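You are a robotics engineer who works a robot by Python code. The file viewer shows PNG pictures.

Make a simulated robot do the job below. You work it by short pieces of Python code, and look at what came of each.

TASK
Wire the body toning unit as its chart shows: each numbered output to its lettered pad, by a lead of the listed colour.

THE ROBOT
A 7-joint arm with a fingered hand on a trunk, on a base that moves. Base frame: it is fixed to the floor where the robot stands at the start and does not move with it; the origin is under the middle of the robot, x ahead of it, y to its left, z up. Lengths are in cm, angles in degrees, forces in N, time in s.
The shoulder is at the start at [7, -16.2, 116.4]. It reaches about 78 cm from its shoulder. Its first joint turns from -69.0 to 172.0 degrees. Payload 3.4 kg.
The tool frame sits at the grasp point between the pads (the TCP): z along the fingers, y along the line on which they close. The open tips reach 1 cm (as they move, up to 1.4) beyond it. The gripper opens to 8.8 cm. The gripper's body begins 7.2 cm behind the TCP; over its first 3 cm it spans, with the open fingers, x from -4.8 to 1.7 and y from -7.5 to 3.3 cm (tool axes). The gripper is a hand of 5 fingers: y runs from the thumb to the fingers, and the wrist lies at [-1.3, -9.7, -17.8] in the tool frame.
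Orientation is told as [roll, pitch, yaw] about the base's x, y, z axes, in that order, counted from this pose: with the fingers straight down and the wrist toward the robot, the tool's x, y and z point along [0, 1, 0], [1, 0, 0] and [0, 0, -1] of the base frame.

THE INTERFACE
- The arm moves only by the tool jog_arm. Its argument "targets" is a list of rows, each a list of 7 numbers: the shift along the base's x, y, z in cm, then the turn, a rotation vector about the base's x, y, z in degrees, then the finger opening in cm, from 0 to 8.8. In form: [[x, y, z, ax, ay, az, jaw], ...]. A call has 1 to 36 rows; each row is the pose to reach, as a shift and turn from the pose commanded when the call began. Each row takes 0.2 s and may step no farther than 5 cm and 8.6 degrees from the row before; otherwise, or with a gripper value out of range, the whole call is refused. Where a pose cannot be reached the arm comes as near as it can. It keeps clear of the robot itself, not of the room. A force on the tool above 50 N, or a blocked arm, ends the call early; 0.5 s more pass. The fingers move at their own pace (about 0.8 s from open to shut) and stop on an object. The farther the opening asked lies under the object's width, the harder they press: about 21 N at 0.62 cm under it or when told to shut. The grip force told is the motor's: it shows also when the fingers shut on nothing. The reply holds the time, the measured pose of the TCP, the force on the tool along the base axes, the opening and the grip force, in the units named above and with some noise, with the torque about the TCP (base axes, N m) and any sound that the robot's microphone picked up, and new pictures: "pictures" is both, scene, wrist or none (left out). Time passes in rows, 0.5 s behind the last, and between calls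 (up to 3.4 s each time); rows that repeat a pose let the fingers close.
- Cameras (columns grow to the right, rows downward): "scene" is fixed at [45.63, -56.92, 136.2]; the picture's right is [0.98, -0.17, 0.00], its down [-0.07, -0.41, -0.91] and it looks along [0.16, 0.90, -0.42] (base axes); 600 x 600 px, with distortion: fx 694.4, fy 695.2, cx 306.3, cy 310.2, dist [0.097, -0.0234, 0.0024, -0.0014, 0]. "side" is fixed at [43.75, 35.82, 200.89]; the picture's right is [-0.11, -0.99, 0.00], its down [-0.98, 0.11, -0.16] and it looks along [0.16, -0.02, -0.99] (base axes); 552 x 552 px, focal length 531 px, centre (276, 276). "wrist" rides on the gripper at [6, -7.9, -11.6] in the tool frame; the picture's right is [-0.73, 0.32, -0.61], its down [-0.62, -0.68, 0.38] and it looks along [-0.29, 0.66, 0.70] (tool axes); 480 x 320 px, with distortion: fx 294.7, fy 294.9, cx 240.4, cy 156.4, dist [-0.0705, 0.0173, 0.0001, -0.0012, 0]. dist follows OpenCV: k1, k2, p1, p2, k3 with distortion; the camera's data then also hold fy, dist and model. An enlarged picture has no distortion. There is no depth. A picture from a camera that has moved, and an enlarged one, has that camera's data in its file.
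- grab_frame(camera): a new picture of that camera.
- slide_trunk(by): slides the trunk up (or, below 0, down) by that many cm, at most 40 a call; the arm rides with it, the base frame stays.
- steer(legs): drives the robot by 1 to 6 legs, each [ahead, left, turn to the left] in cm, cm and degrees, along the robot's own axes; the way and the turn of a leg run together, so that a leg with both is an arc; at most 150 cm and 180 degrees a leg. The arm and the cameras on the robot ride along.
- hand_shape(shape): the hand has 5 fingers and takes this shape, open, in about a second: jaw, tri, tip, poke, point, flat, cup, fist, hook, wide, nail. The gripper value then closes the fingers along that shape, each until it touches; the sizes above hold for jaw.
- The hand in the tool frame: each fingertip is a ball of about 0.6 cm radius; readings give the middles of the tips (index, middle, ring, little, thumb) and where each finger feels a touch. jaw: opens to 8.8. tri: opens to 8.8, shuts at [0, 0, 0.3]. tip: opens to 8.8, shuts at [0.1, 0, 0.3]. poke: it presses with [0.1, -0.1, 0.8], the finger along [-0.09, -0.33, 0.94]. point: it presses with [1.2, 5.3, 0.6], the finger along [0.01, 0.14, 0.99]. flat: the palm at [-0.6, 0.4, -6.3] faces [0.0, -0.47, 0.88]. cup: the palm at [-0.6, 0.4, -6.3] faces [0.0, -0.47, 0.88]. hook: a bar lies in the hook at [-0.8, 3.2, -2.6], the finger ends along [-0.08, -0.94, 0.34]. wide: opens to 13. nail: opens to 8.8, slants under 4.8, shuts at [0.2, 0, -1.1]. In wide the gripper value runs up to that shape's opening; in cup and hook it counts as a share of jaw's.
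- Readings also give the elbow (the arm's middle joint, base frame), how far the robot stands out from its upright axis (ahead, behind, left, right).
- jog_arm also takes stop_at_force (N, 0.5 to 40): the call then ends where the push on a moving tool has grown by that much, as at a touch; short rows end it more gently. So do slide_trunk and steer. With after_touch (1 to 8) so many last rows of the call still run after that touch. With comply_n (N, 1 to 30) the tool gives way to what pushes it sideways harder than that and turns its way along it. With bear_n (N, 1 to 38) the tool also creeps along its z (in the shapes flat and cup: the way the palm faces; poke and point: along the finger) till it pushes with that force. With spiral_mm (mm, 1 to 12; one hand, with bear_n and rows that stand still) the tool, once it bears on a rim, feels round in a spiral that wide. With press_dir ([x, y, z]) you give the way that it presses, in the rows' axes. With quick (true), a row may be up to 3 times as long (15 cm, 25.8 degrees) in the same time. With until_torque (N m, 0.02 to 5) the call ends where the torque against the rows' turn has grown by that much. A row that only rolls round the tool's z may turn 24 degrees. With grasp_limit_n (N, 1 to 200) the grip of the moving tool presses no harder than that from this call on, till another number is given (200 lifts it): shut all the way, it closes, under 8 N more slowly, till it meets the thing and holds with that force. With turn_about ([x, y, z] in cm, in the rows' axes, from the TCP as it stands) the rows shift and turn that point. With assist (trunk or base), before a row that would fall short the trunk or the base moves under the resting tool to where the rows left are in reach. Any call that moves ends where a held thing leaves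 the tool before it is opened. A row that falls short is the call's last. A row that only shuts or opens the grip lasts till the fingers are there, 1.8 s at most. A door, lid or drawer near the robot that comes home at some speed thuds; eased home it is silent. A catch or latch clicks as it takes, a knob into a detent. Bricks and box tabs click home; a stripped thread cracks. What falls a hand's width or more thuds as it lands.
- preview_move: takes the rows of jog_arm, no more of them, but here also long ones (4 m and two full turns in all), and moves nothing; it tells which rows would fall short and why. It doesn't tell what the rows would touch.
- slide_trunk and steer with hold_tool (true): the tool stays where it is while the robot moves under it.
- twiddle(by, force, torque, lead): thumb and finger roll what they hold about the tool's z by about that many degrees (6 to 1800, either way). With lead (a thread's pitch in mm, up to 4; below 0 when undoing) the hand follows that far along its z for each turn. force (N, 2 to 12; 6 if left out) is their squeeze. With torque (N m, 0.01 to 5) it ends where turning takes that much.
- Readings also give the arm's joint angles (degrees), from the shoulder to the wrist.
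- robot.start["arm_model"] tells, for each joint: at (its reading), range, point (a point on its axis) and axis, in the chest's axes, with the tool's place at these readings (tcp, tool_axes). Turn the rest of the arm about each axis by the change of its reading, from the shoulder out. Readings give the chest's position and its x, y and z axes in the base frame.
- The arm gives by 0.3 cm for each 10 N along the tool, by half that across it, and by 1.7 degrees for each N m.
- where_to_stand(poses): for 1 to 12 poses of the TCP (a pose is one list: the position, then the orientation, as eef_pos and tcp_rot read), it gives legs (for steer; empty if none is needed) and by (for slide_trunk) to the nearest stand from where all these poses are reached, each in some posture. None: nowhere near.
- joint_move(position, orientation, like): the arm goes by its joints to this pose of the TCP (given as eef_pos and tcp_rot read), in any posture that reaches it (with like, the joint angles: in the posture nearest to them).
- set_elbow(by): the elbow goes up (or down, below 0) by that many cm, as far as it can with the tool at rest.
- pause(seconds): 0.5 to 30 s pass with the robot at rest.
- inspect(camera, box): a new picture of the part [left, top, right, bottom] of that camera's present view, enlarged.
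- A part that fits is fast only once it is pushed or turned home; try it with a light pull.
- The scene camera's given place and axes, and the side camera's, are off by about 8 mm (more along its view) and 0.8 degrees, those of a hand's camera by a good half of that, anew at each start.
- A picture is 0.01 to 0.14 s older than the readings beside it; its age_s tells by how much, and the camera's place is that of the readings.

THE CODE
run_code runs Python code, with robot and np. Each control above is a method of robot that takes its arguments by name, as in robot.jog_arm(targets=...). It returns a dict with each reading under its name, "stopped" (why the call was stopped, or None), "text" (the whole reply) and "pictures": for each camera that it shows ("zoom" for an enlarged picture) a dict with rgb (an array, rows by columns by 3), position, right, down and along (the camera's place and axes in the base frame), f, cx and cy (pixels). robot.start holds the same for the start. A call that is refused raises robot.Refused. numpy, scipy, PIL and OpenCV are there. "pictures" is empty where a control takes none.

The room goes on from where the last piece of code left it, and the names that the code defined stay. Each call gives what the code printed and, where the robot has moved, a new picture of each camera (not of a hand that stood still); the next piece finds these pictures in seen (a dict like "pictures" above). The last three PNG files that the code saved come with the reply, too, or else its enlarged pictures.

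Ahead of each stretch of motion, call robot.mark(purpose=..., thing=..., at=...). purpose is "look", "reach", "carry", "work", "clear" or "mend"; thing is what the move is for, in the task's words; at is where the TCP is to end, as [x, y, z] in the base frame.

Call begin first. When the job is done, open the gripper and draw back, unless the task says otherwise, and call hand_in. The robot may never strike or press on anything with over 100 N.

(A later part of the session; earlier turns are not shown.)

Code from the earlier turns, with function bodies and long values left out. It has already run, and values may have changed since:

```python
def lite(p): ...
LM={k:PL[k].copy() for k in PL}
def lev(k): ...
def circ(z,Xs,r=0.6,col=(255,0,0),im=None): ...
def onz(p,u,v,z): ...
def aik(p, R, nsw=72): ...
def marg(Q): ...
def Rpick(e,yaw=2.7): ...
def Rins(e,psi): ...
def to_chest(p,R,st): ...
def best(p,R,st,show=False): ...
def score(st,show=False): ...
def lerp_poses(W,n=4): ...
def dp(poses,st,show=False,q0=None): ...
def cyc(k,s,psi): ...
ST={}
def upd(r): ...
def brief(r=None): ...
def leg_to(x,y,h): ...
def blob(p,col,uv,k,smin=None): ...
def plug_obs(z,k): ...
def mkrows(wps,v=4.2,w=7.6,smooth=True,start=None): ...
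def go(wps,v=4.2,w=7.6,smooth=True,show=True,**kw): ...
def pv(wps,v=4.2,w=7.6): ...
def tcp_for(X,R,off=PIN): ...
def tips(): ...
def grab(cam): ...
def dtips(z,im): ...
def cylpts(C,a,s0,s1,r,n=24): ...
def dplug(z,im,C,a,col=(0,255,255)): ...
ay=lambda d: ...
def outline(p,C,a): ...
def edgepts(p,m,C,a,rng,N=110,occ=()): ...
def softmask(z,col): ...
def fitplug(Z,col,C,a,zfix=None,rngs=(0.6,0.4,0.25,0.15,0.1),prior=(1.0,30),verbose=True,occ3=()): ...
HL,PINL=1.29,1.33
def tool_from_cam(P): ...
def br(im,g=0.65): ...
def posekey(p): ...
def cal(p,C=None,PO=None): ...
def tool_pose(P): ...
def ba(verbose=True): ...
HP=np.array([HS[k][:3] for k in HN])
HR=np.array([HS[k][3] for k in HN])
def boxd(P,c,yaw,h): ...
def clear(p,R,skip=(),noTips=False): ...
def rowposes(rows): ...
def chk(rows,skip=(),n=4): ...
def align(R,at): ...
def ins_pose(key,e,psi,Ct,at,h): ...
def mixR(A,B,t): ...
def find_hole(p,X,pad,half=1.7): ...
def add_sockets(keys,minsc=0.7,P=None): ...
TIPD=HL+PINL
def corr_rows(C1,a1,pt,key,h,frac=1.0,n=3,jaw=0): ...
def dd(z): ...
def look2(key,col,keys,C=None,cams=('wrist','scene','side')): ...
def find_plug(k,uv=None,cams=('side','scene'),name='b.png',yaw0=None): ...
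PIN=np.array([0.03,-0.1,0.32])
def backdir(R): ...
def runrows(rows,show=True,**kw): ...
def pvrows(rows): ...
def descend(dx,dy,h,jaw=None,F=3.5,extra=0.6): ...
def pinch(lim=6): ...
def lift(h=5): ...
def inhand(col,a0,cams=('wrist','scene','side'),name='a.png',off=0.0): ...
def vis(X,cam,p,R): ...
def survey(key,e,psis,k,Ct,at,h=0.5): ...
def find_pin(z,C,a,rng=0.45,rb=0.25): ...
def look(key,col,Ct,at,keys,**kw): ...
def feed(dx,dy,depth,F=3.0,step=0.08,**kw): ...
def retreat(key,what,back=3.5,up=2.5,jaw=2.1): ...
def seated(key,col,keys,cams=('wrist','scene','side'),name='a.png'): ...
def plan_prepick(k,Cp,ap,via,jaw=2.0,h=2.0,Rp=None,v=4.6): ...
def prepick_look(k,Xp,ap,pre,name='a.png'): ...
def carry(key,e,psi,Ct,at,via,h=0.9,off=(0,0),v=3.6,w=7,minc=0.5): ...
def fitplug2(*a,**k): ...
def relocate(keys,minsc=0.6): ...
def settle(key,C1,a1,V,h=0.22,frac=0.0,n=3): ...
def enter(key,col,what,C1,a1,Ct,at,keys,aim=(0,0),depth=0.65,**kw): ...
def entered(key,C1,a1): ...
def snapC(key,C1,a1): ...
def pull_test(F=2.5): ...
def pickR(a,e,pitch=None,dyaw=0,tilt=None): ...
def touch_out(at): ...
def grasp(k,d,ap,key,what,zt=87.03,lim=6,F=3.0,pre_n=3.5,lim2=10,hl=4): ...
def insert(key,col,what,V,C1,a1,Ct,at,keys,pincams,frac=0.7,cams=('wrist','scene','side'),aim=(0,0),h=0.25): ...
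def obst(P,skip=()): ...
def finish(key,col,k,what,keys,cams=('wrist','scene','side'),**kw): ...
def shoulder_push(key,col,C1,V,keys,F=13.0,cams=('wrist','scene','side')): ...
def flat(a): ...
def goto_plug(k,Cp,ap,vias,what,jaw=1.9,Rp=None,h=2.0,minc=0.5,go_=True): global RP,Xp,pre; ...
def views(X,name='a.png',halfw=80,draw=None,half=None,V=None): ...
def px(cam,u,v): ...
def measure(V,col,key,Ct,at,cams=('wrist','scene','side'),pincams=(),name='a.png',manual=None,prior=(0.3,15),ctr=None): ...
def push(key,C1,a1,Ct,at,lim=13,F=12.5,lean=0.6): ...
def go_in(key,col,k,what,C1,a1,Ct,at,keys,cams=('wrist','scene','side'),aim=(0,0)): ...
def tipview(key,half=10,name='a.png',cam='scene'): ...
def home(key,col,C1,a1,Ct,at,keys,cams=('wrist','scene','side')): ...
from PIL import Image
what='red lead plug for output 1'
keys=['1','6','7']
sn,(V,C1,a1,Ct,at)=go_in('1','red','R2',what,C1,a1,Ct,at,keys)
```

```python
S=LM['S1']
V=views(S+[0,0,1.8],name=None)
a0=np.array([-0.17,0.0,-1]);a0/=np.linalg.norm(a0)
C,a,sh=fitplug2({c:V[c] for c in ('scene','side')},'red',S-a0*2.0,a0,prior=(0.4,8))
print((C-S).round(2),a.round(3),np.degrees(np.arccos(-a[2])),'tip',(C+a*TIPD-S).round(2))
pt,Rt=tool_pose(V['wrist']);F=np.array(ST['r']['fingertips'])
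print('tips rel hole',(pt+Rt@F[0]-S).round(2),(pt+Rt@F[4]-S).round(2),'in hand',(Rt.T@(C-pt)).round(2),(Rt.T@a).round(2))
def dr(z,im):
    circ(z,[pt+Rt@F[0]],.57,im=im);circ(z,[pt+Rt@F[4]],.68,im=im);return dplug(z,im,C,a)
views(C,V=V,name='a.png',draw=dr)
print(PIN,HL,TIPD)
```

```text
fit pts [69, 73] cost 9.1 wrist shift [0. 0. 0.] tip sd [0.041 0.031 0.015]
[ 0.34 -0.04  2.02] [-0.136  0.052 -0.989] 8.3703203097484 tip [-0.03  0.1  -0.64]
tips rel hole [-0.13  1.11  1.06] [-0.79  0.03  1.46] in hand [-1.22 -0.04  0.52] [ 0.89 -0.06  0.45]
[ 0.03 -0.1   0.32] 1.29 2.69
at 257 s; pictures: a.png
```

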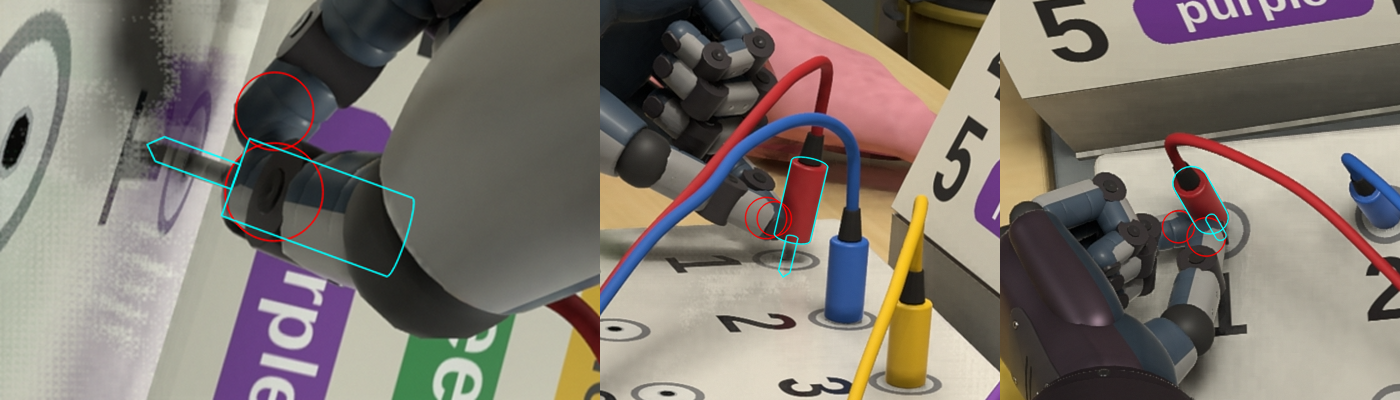

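```python
goal=S+np.array([0.15,-0.05,2.25]); dlt=goal-(pt+Rt@np.array([0.08,-0.08,0.3])); dlt+=np.array([-0.12,0,0.1])
print(dlt.round(2))
robot.mark(purpose='mend',thing='red lead plug in output 1',at=(ST['p']+dlt).round(1).tolist())
runrows([[-0.05,0,0.05,0,0,0,2.1],list(dlt*[0.5,0.5,0.7])+[0,0,0,2.1],list(dlt)+[0,0,0,2.1]])
V,C1,a1,Ct,at=look2('1','red',keys,S+[0.2,0,2.0])
```

```text
[ 0.47 -0.51  1.27]
t 259.2 pos [90.0, 69.27, 94.61] rot [-54.9, -1.4, 56.7] F [-0.4, 0.2, -0.2] T [0.02, 0.0, 0.02] gap 2.2 grip 0.1 stop None
   tips [0.01, 1.74, 0.32] [0.04, -1.7, 0.33] q [87.2, 10.4, -116.4, 42.0, 36.6, -45.8, 26.7] elbow [57.71, 48.56, 113.67] base [15.6, 46.05, 30.3] chest 116.58
   >> joints allow a turn about the tool's z of: [40.0, -20.0]
1 0.5 [ 0.07 -0.04]; 6 0.91 [ 0.08 -0.03]; 
wrist offset [ 0.03  0.05  0.06  0.   -0.    0.  ] cost 0.2
fit pts [105, 76, 85] cost 16.2 wrist shift [ 0.03 -0.01  0.01] tip sd [0.037 0.042 0.016]
in hand [ 0.27 -0.06  0.28] [0.838 0.026 0.545] phi 57.0 along/out 0.18 -0.17 
   tilt 3.7 TIP-hole [ 0.06  0.03 -0.64] centre-hole [ 0.06 -0.14  2.05] {}
at 259 s; pictures: scene, wrist, side, a.png
```

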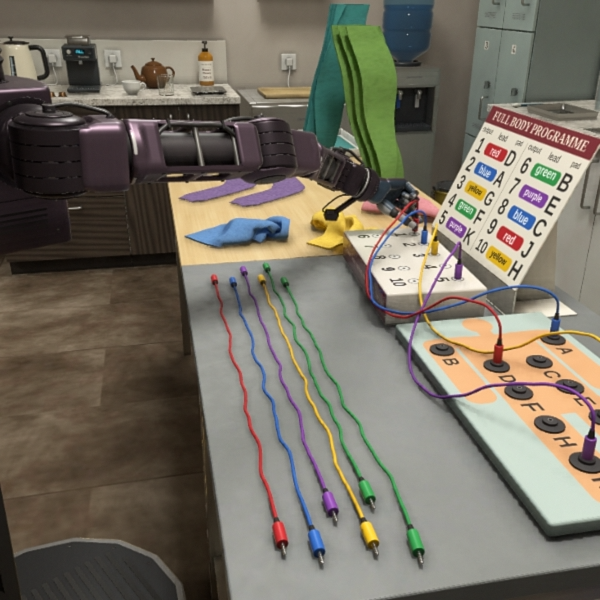

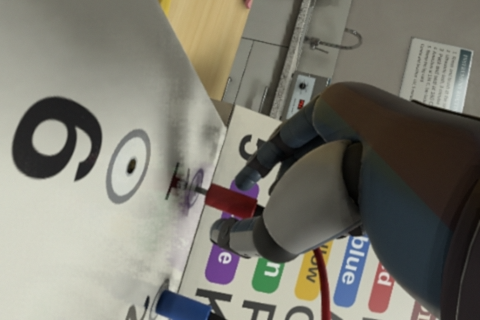

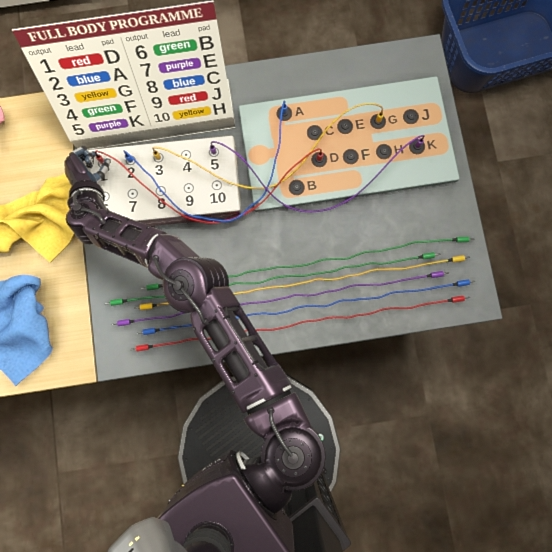

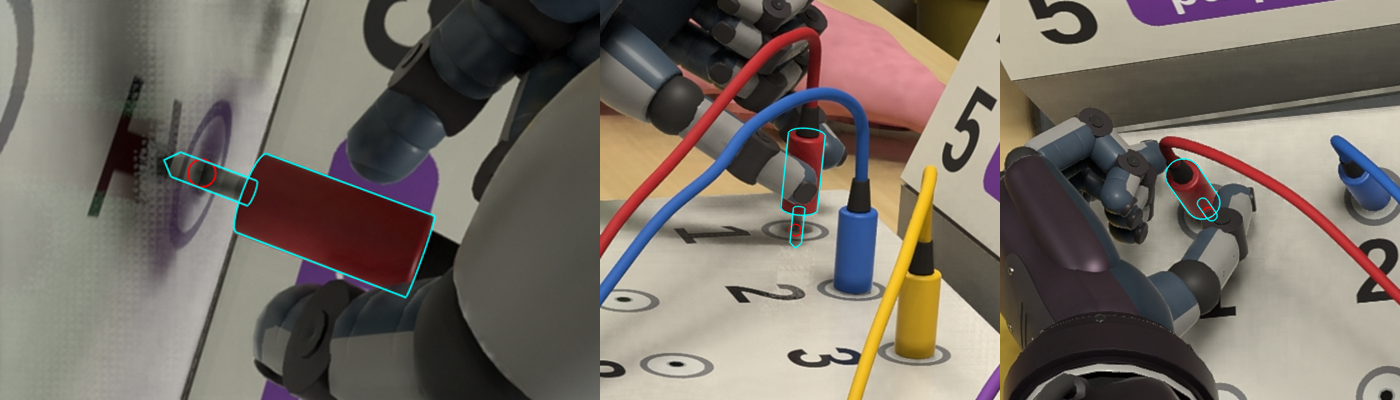

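```python
nb=-backdir(ST['R']); mv=-nb*0.14
robot.mark(purpose='work',thing='red lead plug in output 1',at=(ST['p']+[0,0,-0.8]).round(1).tolist())
runrows([[mv[0],mv[1],0,0,0,0,0]]*2,grasp_limit_n=7)
V,C1,a1,Ct,at=look2('1','red',keys,C1)
Fi=np.array(ST['r']['fingertips']);M=(Fi[0]+Fi[4])/2;n=np.cross([0,1,0],at);n*=np.sign(n[2]);out=(Ct-M)@n
print('out',out,touch_out(at))
if abs(out)<0.22:
    sn,(V,C1,a1,Ct,at)=home('1','red',C1,a1,Ct,at,keys);print(sn)
```

```text
t 260.1 pos [89.84, 69.31, 94.6] rot [-54.8, -1.6, 56.5] F [-0.4, -0.2, 0.8] T [-0.01, 0.0, -0.02] gap 0.6 grip 7.1 stop None
   tips [0.0, 1.02, 0.42] [-0.04, -1.13, 0.32] q [87.1, 10.4, -116.4, 42.1, 36.5, -45.9, 26.9] elbow [57.63, 48.66, 113.54] base [15.6, 46.05, 30.3] chest 116.58
   >> touch: [[0.06, 0.56, 0.44], -, -, -, [-0.01, -0.77, 0.36]]
   >> joints allow a turn about the tool's z of: [40.0, -20.0]
1 0.45 [-0.08 -0.05]; 6 0.88 [-0.07 -0.04]; 
wrist offset [-0.03  0.02 -0.07  0.    0.    0.  ] cost 0.2
fit pts [79, 70, 59] cost 11.0 wrist shift [0.01 0.   0.02] tip sd [0.04  0.05  0.015]
in hand [ 0.16 -0.02  0.32] [ 0.842 -0.003  0.539] phi 57.4 along/out 0.13 -0.14 
   tilt 2.7 TIP-hole [ 0.05  0.01 -0.64] centre-hole [ 0.12 -0.1   2.04] {}
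out -0.1377858641687098 0.0
lean [-0.16  0.15] depth 1.61
t 262.9 pos [89.57, 69.54, 93.48] rot [-55.2, -1.6, 56.5] F [-0.2, -1.4, 10.8] T [-0.02, 0.0, -0.03] gap 0.73 grip 13.3 stop None
   tips [0.04, 0.99, 0.31] [0.07, -1.0, 0.2] q [85.3, 9.1, -116.2, 39.6, 35.2, -45.1, 27.7] elbow [57.42, 49.34, 112.61] base [15.59, 46.05, 30.3] chest 116.49
   >> touch: [[0.14, 0.59, 0.27], -, -, -, [0.02, -0.68, 0.28]]
   >> joints allow a turn about the tool's z of: [30.0, -20.0]
SNAP False
1 0.32 [-0.01 -0.03]; 6 0.89 [ 0.01 -0.03]; 
wrist offset [-0.    0.03 -0.    0.    0.    0.  ] cost 0.0
fit pts [50, 63, 41] cost 12.3 wrist shift [0.   0.02 0.03] tip sd [0.049 0.059 0.028]
in hand [-0.48  0.04 -0.05] [ 0.803 -0.025  0.596] phi 53.4 along/out -0.61 0.08 
   tilt 1.9 TIP-hole [ 0.01  0.   -0.99] centre-hole [-0.06  0.04  1.7 ] {}
False
at 263 s; pictures: scene, wrist, side, a.png, b.png
```

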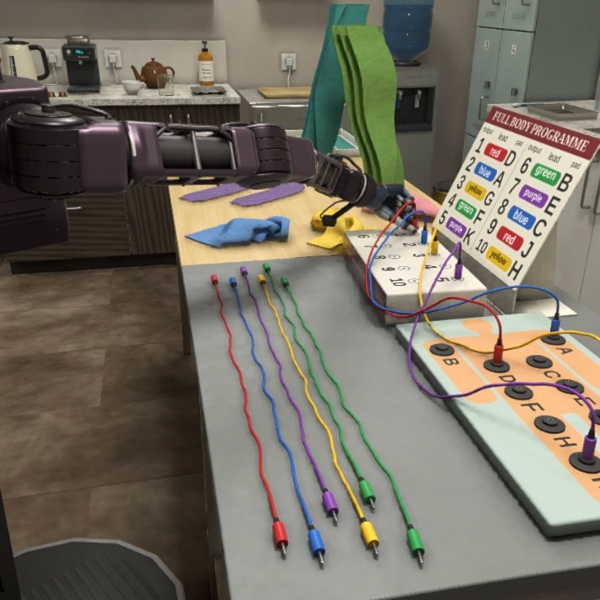

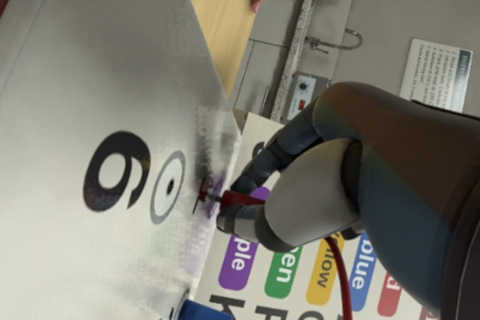

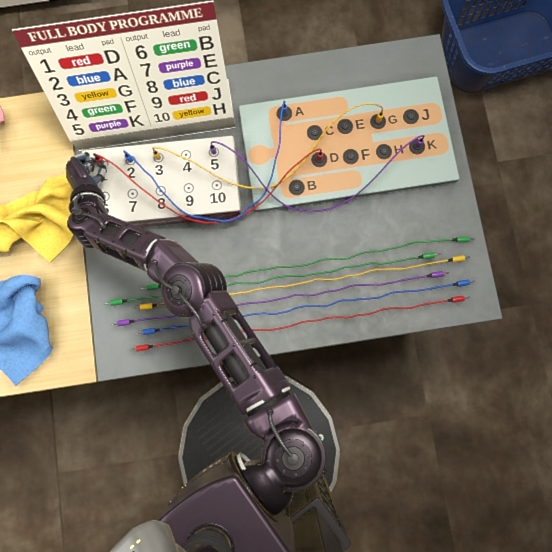

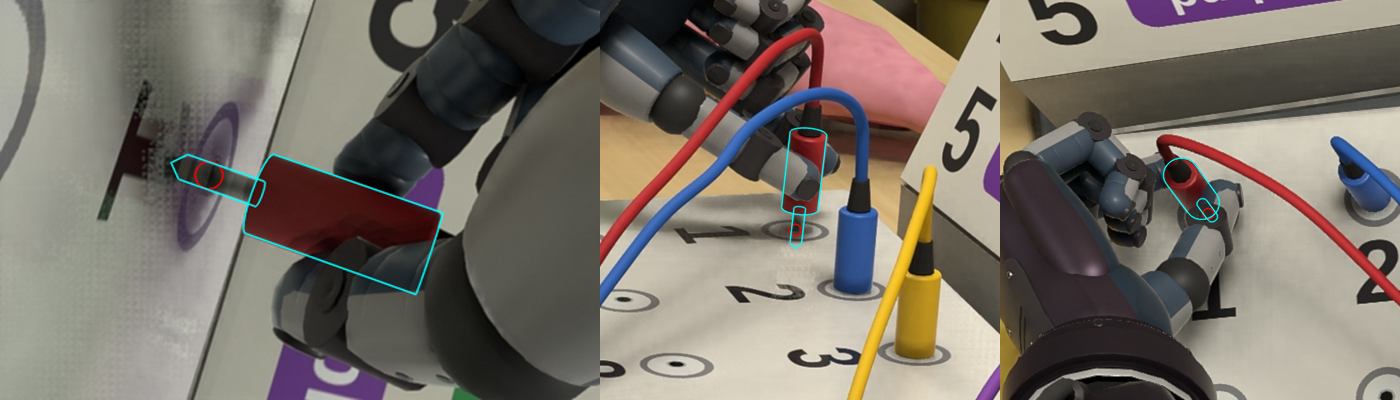

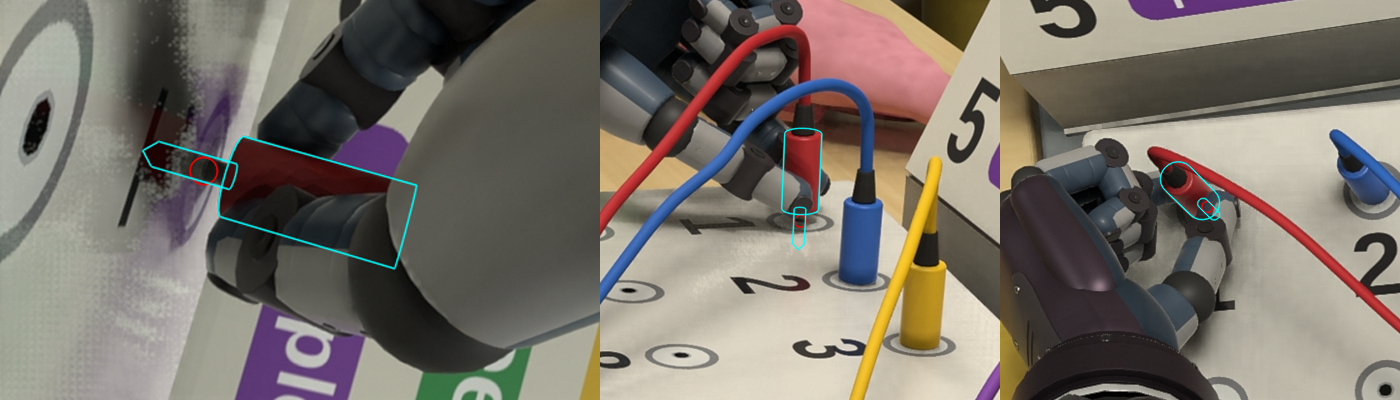

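```python
robot.mark(purpose='work',thing='red lead plug in output 1',at=(LM['S1']+[0,0,3.4]).round(1).tolist())
V,C1,a1,Ct,at=shoulder_push('1','red',C1,V,keys)
```

```text
regrip [0.17 0.01 3.52]
t 265.3 pos [89.78, 69.56, 96.44] rot [-54.9, -1.5, 56.5] F [-1.0, 0.3, 1.5] T [-0.02, -0.01, -0.04] gap 0.03 grip 5.9 stop None
   tips [0.09, 0.52, 0.29] [0.01, -0.95, 0.29] q [88.9, 11.1, -114.5, 43.7, 37.4, -47.6, 24.5] elbow [57.85, 48.33, 114.8] base [15.6, 46.05, 30.3] chest 116.57
   >> mean force: [-0.43, -0.19, 0.43]
   >> touch: [[0.19, 0.11, 0.37], -, -, -, [0.11, -0.42, 0.37]]
   >> joints allow a turn about the tool's z of: [40.0, -20.0]
1 0.46 [-0.05  0.  ]; 6 0.91 [-0.04  0.01]; 
wrist offset [-0.02 -0.02 -0.02 -0.    0.   -0.  ] cost 0.0
fit pts [104, 96, 31] cost 7.6 wrist shift [ 0.03 -0.04  0.02] tip sd [0.029 0.023 0.017]
in hand [ 2.02 -0.2   1.67] [ 0.822 -0.037  0.568] phi 55.4 along/out 2.4 0.01 
   tilt 0.8 TIP-hole [ 0.01  0.06 -0.99] centre-hole [0.04 0.08 1.7 ] {}
t 268.6 pos [89.68, 69.65, 95.56] rot [-55.4, -2.0, 56.6] F [1.6, -1.4, 14.5] T [0.02, -0.03, 0.05] gap 0.02 grip 7.3 stop None
   tips [0.09, 0.54, 0.32] [-0.45, -0.78, 0.22] q [86.9, 10.0, -114.3, 41.1, 35.6, -46.3, 25.5] elbow [57.3, 48.87, 113.8] base [15.6, 46.05, 30.3] chest 116.37
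   >> touch: [[0.3, 0.24, 0.43], -, -, -, [-0.35, -0.31, 0.17]]
   >> joints allow a turn about the tool's z of: [40.0, -20.0]
   >> heard: snap
1 0.38 [-0.05 -0.01]; 6 0.9 [-0.02 -0.02]; 
wrist offset [-0.01  0.01 -0.02  0.    0.    0.  ] cost 0.0
fit pts [110, 92, 28] cost 11.1 wrist shift [ 0.04 -0.01  0.02] tip sd [0.033 0.025 0.017]
in hand [ 1.42 -0.12  1.31] [ 0.813 -0.063  0.58 ] phi 54.5 along/out 1.9 -0.08 
   tilt 1.9 TIP-hole [ 0.01  0.03 -1.37] centre-hole [0.02 0.12 1.31] {}
at 269 s; pictures: scene, wrist, side, a.png, b.png
```

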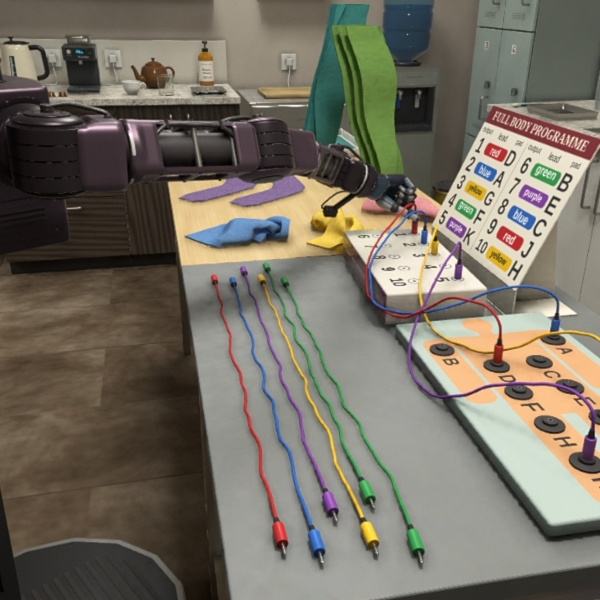

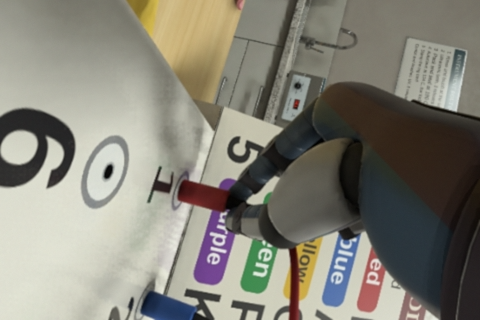

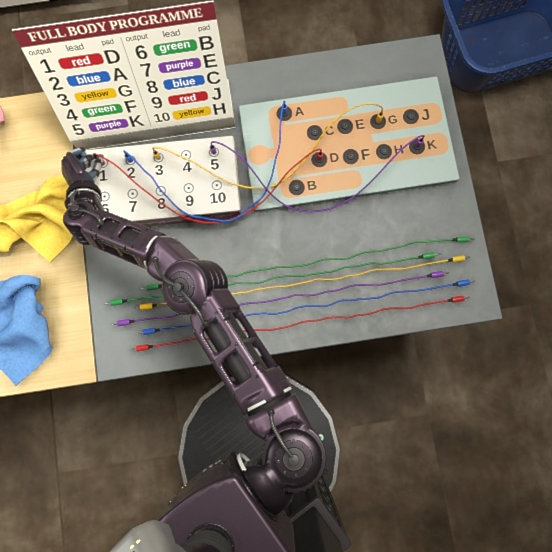

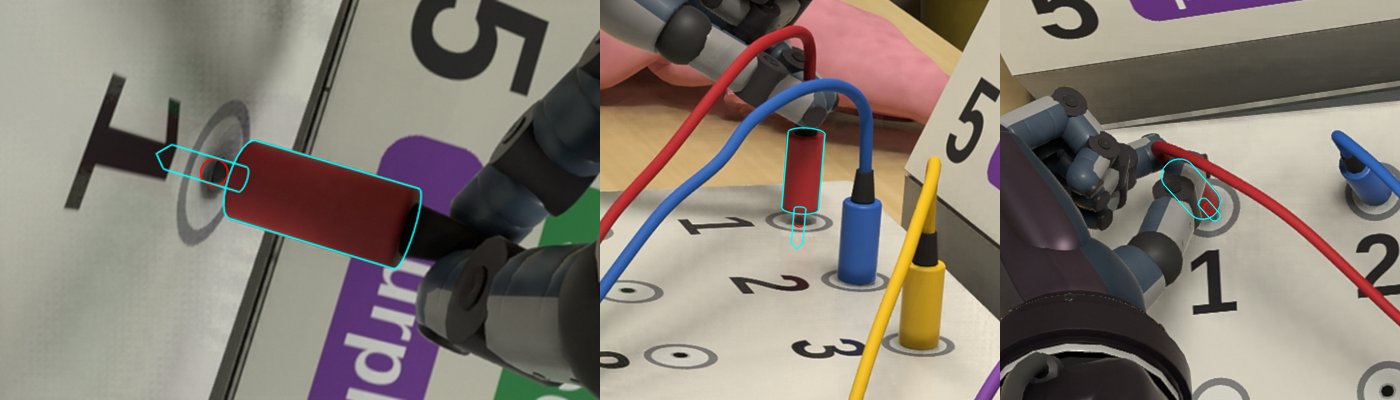

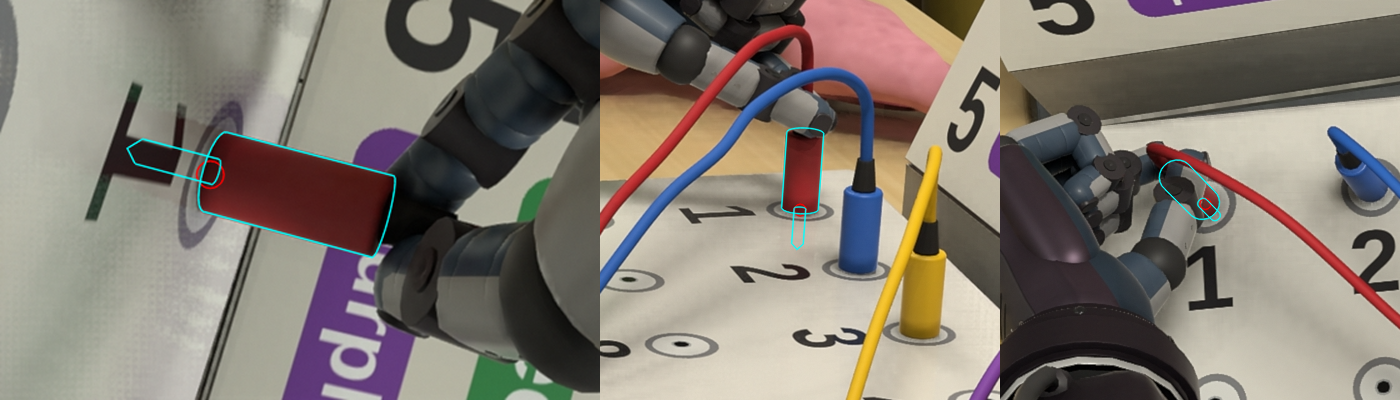

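```python
print(finish('1','red','R2',what,keys,back=4.5,up=1.0))
try:
    Cl,al=find_plug('G2L',uv=(152,286),cams=('side','scene'),name='a.png')
except Exception as e: print(e)
Cr,ar=find_plug('G2R',uv=(463,239),name='b.png')
```

```text
pull: F [1.4, -1.4, -0.3] pos [89.93, 69.59, 95.91]  []
1 0.4 [0.02 0.06]; 6 0.9 [0.01 0.05]; 
wrist offset [ 0.   -0.04  0.02 -0.   -0.   -0.  ] cost 0.1
fit pts [99, 100, 78] cost 14.9 wrist shift [ 0.03  0.   -0.02] tip sd [0.023 0.024 0.014]
SEATED? 1 centre-hole [-0.01  0.03  1.33] tilt 1.9
True
fit green [62.76 61.87 86.6 ] [-0.032  0.999 -0.017] pts [88, 92] cost/pt 1.27
G2L [62.76 61.87 86.6 ] yaw 91.9 was [62.67 61.93 86.92]
fit green [65.67 -6.68 86.77] [-0.091 -0.996  0.025] pts [100, 101] cost/pt 1.06
G2R [65.67 -6.68 86.77] yaw -95.2 was [65.66 -6.66 86.92]
at 273 s; pictures: scene, wrist, side, c.png, a.png, b.png
```

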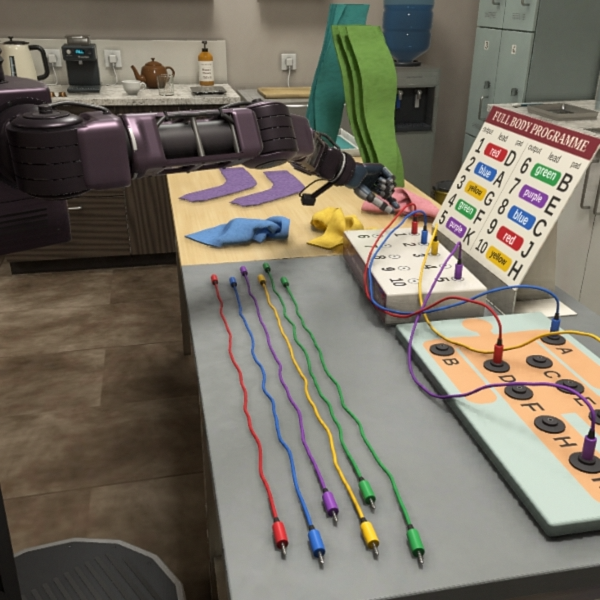

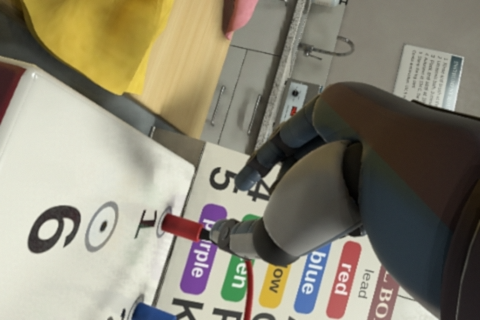

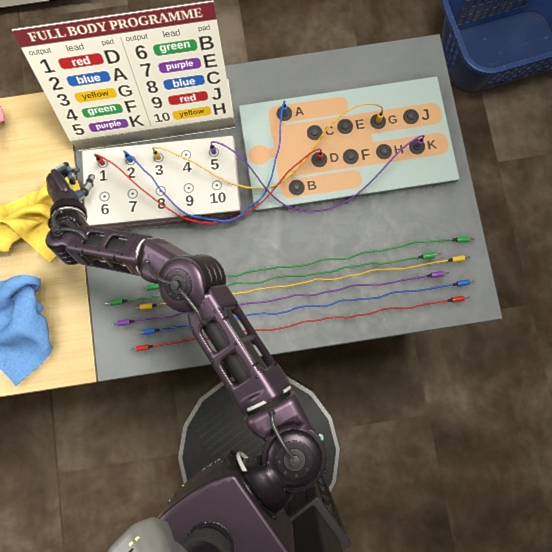

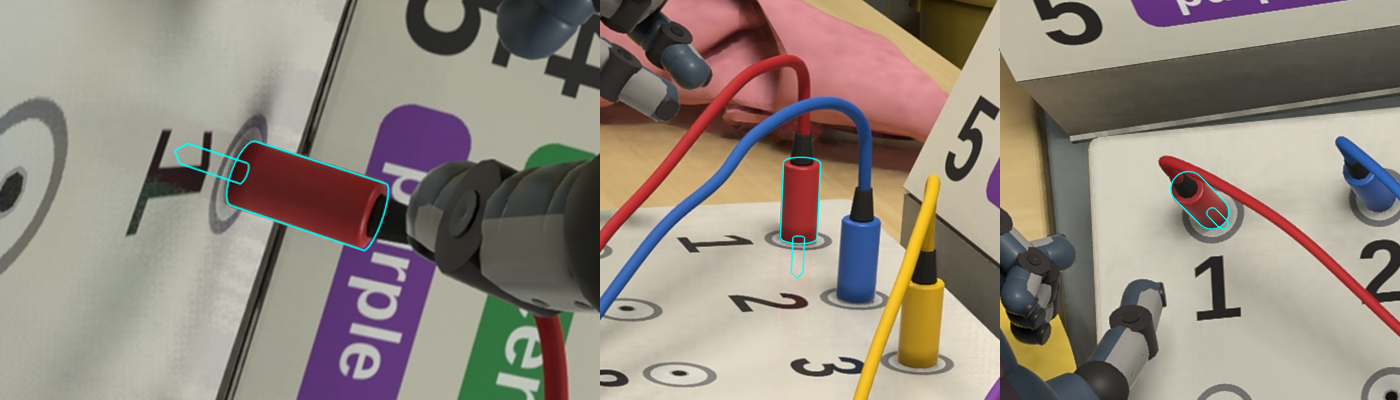

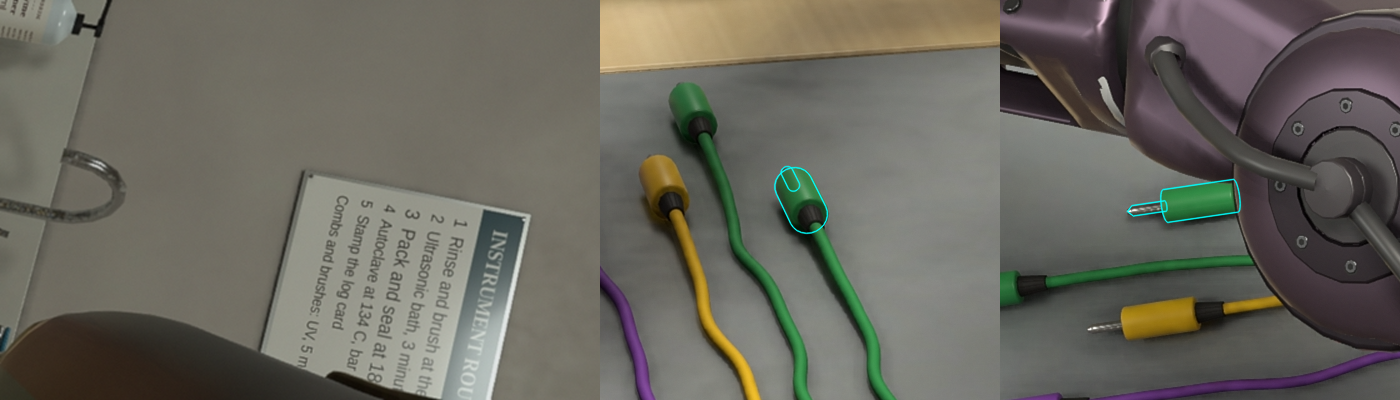

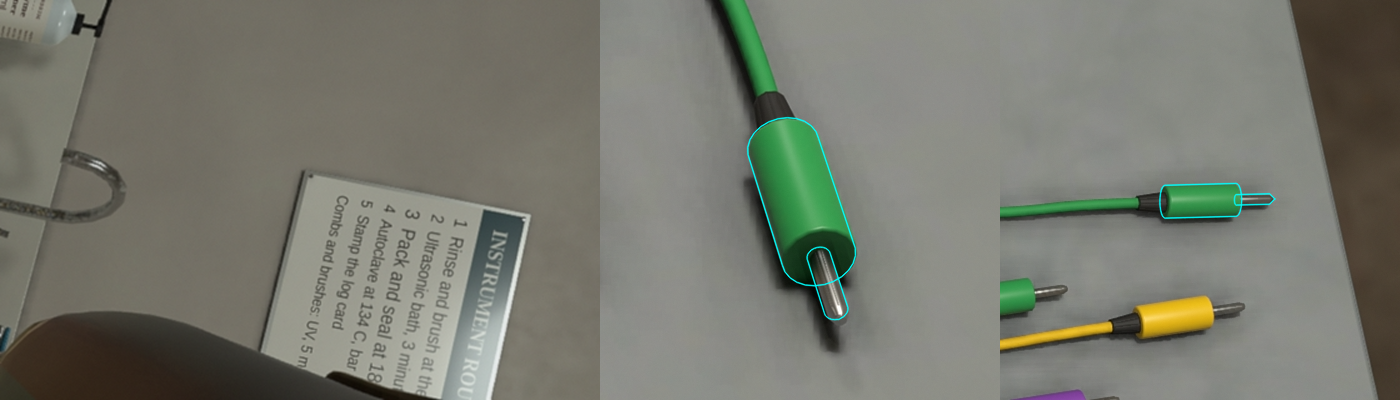

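```python
CtR,atR=np.array([0,0.05,0.3]),np.array([-0.66,-0.05,0.75]);atR/=np.linalg.norm(atR)
CtL,atL=np.array([-0.05,-0.05,0.4]),np.array([0.82,0,0.572])
def plugclear(key,e,psi,others,cordh=3.4):
    p,R=ins_pose(key,e,psi,*((CtR,atR) if e=='R' else (CtL,atL)),-1.5);P=p+HP@R.T;out={}
    for k in others:
        if k==key:continue
        X=LM['S'+k];z=np.clip(P[:,2],X[2],X[2]+cordh);out[k]=float((np.linalg.norm(P-np.c_[np.tile(X[:2],(len(P),1)),z],axis=1)-0.6-HR).min())
    return out
stn=(ST['base'][0],ST['base'][1],ST['base'][2],116.6)
for key,k in (('C','B1R'),('E','P1R'),('F','G2R'),('H','Y1R'),('B','G1R'),('J','R1R')):
    print('pad',key)
    for psi in (-10,-25,-40,-55,-70,-85):
        c=plugclear(key,'R',psi,'ABCDEFGHJK');c2=plugclear(key,'R',psi,'ABCDEFGHJK',7)
        p,R=ins_pose(key,'R',psi,CtR,atR,0.5);tip=LM['S'+key]+[0,0,0.5]
        print('  ',psi,'m',round(dp(cyc(k,key,psi),stn)),'vis',vis(tip,'scene',p,R),vis(tip,'side',p,R),{a:(round(b,1),round(c2[a],1)) for a,b in c.items() if c2[a]<1.5})
U=[str(i) for i in range(1,11)]
for key,k in (('4','G2L'),('10','Y1L'),('9','R1L'),('8','B1L'),('7','P1L'),('6','G1L')):
    print('out',key)
    for psi in (45,60,75,90):
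        c=plugclear(key,'L',psi,U);c2=plugclear(key,'L',psi,U,7)
        print('  ',psi,'m',round(dp(cyc(k,key,psi),stn)),{a:(round(b,1),round(c2[a],1)) for a,b in c.items() if c2[a]<1.5})
Image.new('RGB',(8,8)).save('a.png')
```

```text
pad C
   -10 m -99 vis 1.22 -0.51 {'E': (-0.8, -0.8), 'F': (2.3, -0.2)}
   -25 m 20 vis 0.15 -0.65 {'D': (1.2, 0.5), 'E': (0.9, 0.9), 'F': (1.1, -1.0)}
   -40 m 21 vis -0.17 -0.48 {'D': (0.9, -0.6), 'F': (0.6, -0.6)}
   -55 m 21 vis 0.35 -0.08 {'D': (0.9, -0.6), 'F': (0.7, 0.6)}
   -70 m 10 vis 0.61 -0.14 {'B': (3.4, 0.2), 'D': (0.7, -0.7)}
   -85 m 0 vis 1.4 -0.33 {'B': (2.9, -0.1), 'D': (-0.1, -0.9)}
pad E
   -10 m -99 vis 1.33 -0.38 {'G': (-0.6, -1.1), 'H': (2.2, -0.3)}
   -25 m -99 vis 0.19 -0.54 {'F': (1.9, 1.1), 'G': (0.7, 0.7), 'H': (1.4, -1.2)}
   -40 m 18 vis -0.26 -0.68 {'F': (1.3, 0.1), 'H': (1.0, 0.0)}
   -55 m 18 vis 0.03 -0.34 {'F': (1.3, 0.1), 'H': (1.3, 1.2)}
   -70 m 17 vis 0.39 -0.15 {'F': (0.9, -0.2)}
   -85 m 9 vis 1.21 -0.47 {'D': (3.3, 1.0), 'F': (0.5, -0.8)}
pad F
   -10 m 29 vis 0.93 -0.41 {'H': (-0.6, -1.1)}
   -25 m 29 vis -0.15 -0.59 {'H': (0.7, 0.7)}
   -40 m 29 vis -0.48 -0.59 {}
   -55 m 29 vis 0.25 -0.32 {}
   -70 m 24 vis 0.47 0.07 {}
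   -85 m 8 vis 1.2 0.03 {}
pad H
   -10 m -99 vis 0.59 -0.24 {'K': (-0.6, -1.1)}
   -25 m 20 vis -0.12 -0.48 {'K': (0.7, 0.7)}
   -40 m 24 vis -0.59 -0.62 {}
   -55 m 24 vis 0.1 -0.55 {}
   -70 m 24 vis 0.18 -0.17 {}
   -85 m 17 vis 0.99 -0.12 {}
pad B
   -10 m 18 vis 0.57 -0.55 {}
   -25 m 18 vis -0.03 -0.42 {}
   -40 m 18 vis -0.22 -0.21 {}
   -55 m 16 vis 0.41 0.06 {}
   -70 m -5 vis 1.04 0.31 {}
   -85 m -99 vis 1.56 0.51 {}
pad J
   -10 m -99 vis 0.39 -0.08 {}
   -25 m -99 vis 0.41 -0.27 {'K': (1.9, 1.1)}
   -40 m -99 vis -0.45 -0.41 {'K': (1.3, 0.1)}
   -55 m -99 vis -0.62 -0.96 {'K': (1.3, 0.1)}
   -70 m -99 vis -0.06 -0.52 {'K': (0.9, -0.2)}
   -85 m -99 vis 0.58 -0.66 {'H': (3.8, 0.8), 'K': (0.5, -0.8)}
out 4
   45 m 12 {'3': (0.5, 0.5), '8': (1.2, -0.1), '9': (0.5, 0.2)}
   60 m 13 {'3': (1.0, 1.0), '8': (1.7, 0.6), '9': (-0.4, -0.8)}
   75 m 13 {'8': (1.6, 1.5), '9': (0.3, -0.7)}
   90 m 13 {'9': (0.6, -1.7), '10': (1.7, 0.4)}
out 10
   45 m 7 {'9': (0.5, 0.5)}
   60 m 7 {'9': (1.0, 1.0)}
   75 m 7 {}
   90 m 7 {}
out 9
   45 m -8 {'8': (0.5, 0.5)}
   60 m -8 {'8': (1.0, 1.0)}
   75 m -8 {}
   90 m -8 {}
out 8
   45 m -2 {'7': (0.5, 0.5)}
   60 m -2 {'7': (1.0, 1.0)}
   75 m -2 {}
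   90 m -2 {}
out 7
   45 m 5 {'6': (0.5, 0.5)}
   60 m 5 {'6': (1.0, 1.0)}
   75 m 5 {}
   90 m 5 {}
out 6
   45 m 15 {}
   60 m 15 {}
   75 m 15 {}
   90 m 15 {}
at 273 s; pictures: a.png
```

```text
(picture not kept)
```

```python
Cp,ap=find_plug('G2L',uv=(152,286),cams=('side',),name='b.png'); ap=flat(ap); Cp=(Cp+Cl)/2
what='green lead plug for output 4'
d=goto_plug('G2L',Cp,ap,[[((80,72,100),0.15),((68,65,99),0.7)],[((80,70,101),0.3),((70,62,100),0.85)]],what)
```

```text
fit green [62.68 61.98 86.92] [-0.021  1.     0.   ] pts [89] cost/pt 0.94
G2L [62.68 61.98 86.92] yaw 91.2 was [62.67 61.93 86.92]
clearance [(2.04, 'Y1L', 'tTip', 16), (2.13, 'table', 'tTip', 16), (5.2, 'unit', 'tTip', 0), (5.68, 'G1L', 'tTip', 16)]
via [((80, 72, 100), 0.15), ((68, 65, 99), 0.7)] 17 rows; at pick [(0.71, 'table', 'lPIP'), (1.19, 'Y1L', 'tIP'), (5.9, 'B1L', 'tIP')]
t 276.4 pos [62.83, 61.6, 89.21] rot [38.8, 1.1, 1.3] F [-0.5, 0.1, 1.3] T [0.01, 0.02, 0.01] gap 1.75 grip 0.2 stop None
   tips [-0.03, 1.52, 0.41] [0.0, -1.66, 0.25] q [69.3, 55.6, -97.6, 127.0, 13.7, -62.2, 136.7] elbow [57.71, 24.5, 109.02] base [15.6, 46.05, 30.3] chest 116.25
   >> joints allow a turn about the tool's z of: [60.0, -350.0]
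cam tool [62.81 61.55 89.03] reading [62.83 61.6  89.21] to go [-0.09  0.12  0.  ]
at 276 s; pictures: scene, wrist, side, b.png, a.png
```

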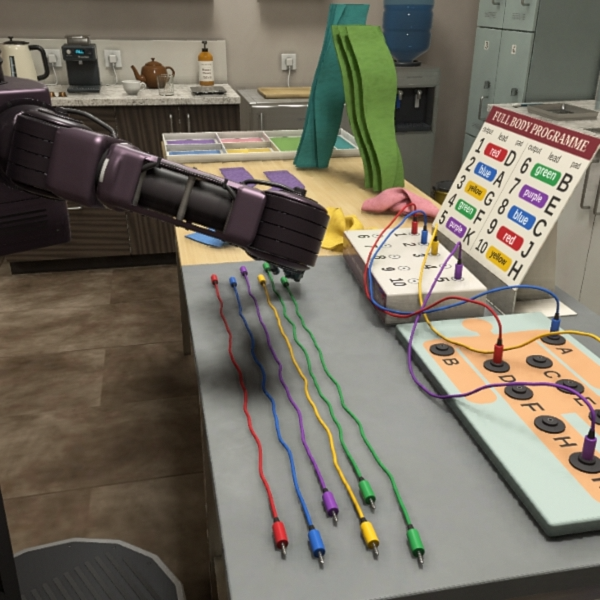

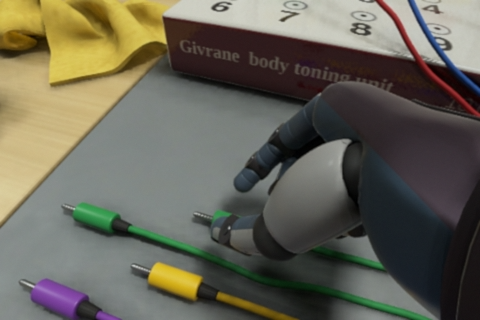

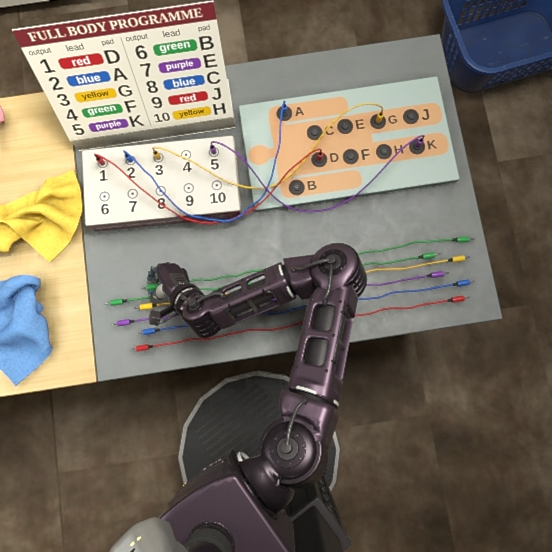

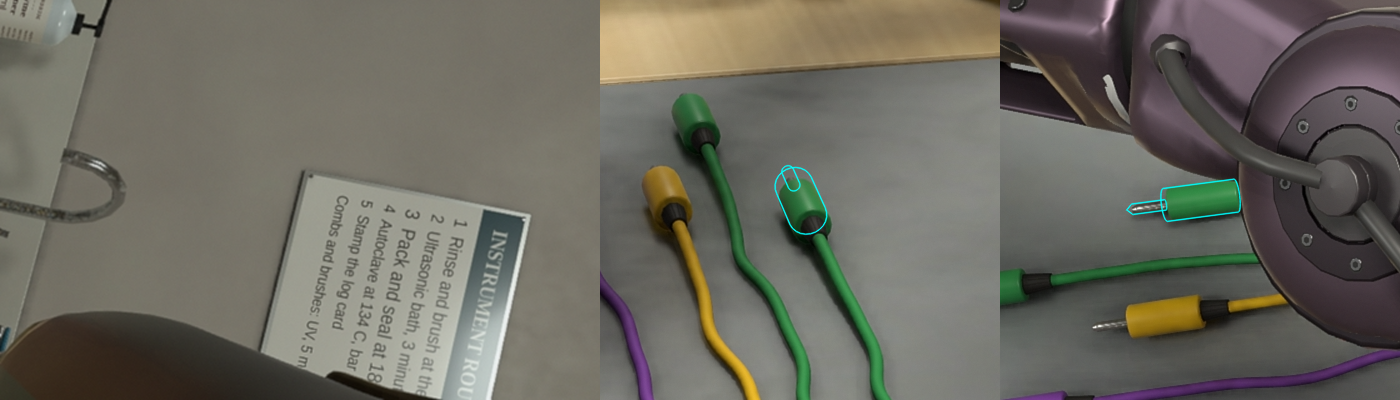

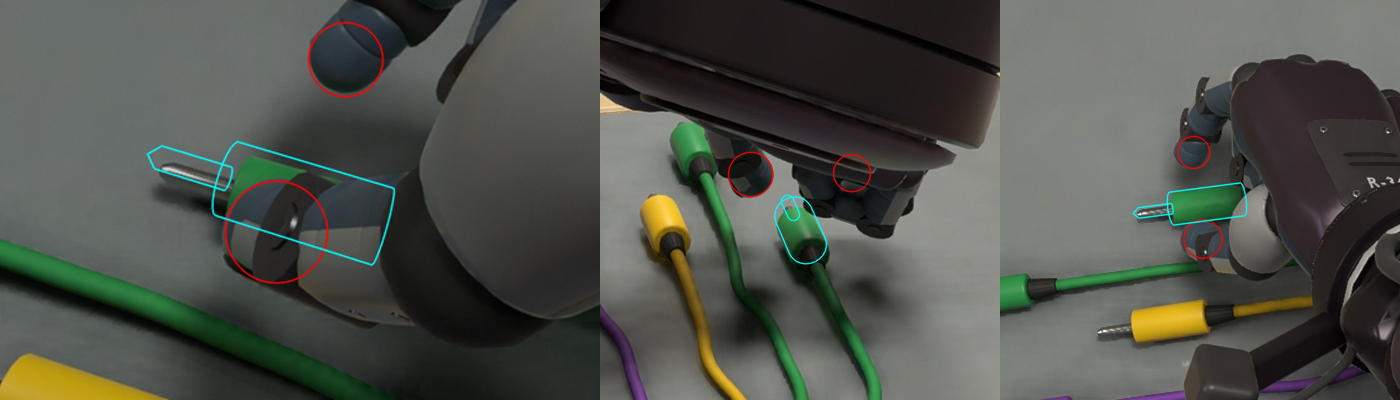

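```python
o=grasp('G2L',d+np.array([0.08,0.0,0]),ap,'4',what,zt=87.0,pre_n=4.0)
if o is not None:
    Ct,at=o; survey('4','L',[60,68,75,85],'G2L',Ct,at)
```

```text
t 279.0 pos [62.8, 61.89, 87.1] rot [38.8, 1.0, 1.3] F [-0.1, -0.3, 0.8] T [0.0, 0.03, 0.0] gap 1.77 grip 0.1 stop stopped in row 11: the force on the tool changed by as much as was asked; the commanded pose now lies on the row's line, as far along as the tool got
   tips [-0.07, 1.49, 0.44] [0.0, -1.66, 0.25] q [66.9, 54.3, -99.0, 124.2, 9.8, -60.6, 138.6] elbow [57.5, 25.01, 108.22] base [15.6, 46.05, 30.3] chest 116.53
   >> touch: [[-0.41, 1.64, 0.98], -, -, -, -]
   >> joints allow a turn about the tool's z of: [70.0, -60.0]
   >> stopped in row 11: the force on the tool changed by as much as was asked; the commanded pose now lies on the row's line, as far along as the tool got
t 280.6 pos [62.85, 61.7, 87.02] rot [38.9, 0.9, 1.2] F [-0.7, -0.9, 4.3] T [-0.01, -0.04, 0.0] gap 0.57 grip 6.0 stop None
   tips [0.08, 0.94, 0.36] [0.08, -0.94, 0.3] q [66.7, 54.4, -98.9, 124.1, 9.4, -60.4, 138.7] elbow [57.46, 24.57, 108.08] base [15.6, 46.05, 30.3] chest 116.53
   >> mean force: [0.65, -0.27, 4.3]
   >> touch: [[-0.05, 0.77, 0.61], -, -, -, [0.03, -0.68, 0.41]]
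   >> joints allow a turn about the tool's z of: [70.0, -60.0]
span 1.88 touch out 0.43
t 282.0 pos [62.73, 61.66, 90.85] rot [38.9, 0.9, 1.2] F [-1.2, 0.6, 0.9] T [0.03, -0.02, 0.0] gap 0.53 grip 4.8 stop None
   tips [0.08, 0.94, 0.36] [0.01, -1.02, 0.31] q [71.0, 56.3, -96.3, 128.8, 16.4, -63.5, 135.3] elbow [57.87, 24.02, 109.94] base [15.6, 46.05, 30.3] chest 116.53
   >> touch: [[0.1, 0.72, 0.37], -, -, -, [-0.05, -0.53, 0.34]]
   >> joints allow a turn about the tool's z of: [60.0, -360.0]
touch out 0.06
fit green [62.88 61.77 90.47] [-0.071  0.997 -0.012] pts [66, 19, 89] cost/pt 0.84
in hand [-0.19  0.12  0.4 ] [ 0.77  -0.049  0.637] phi 50.4 along -0.15 out 0.2 span 1.96
60 margin 12 scene tip/base 1.34 0.19 side tip/top -0.2 0.06 [(1.13, 'unit', 'tIP'), (1.26, 'plug3', 'iPIP')]
68 margin 12 scene tip/base 1.3 0.12 side tip/top -0.03 -0.18 [(1.13, 'unit', 'tIP'), (1.74, 'plug3', 'iPIP')]
75 margin 13 scene tip/base 1.29 0.08 side tip/top 0.01 -0.41 [(1.13, 'unit', 'tIP'), (1.93, 'plug3', 'mPIP')]
85 margin 13 scene tip/base 1.29 0.09 side tip/top -0.68 -0.35 [(1.13, 'unit', 'tIP'), (2.27, 'plug3', 'mPIP')]
at 282 s; pictures: scene, wrist, side, a.png
```

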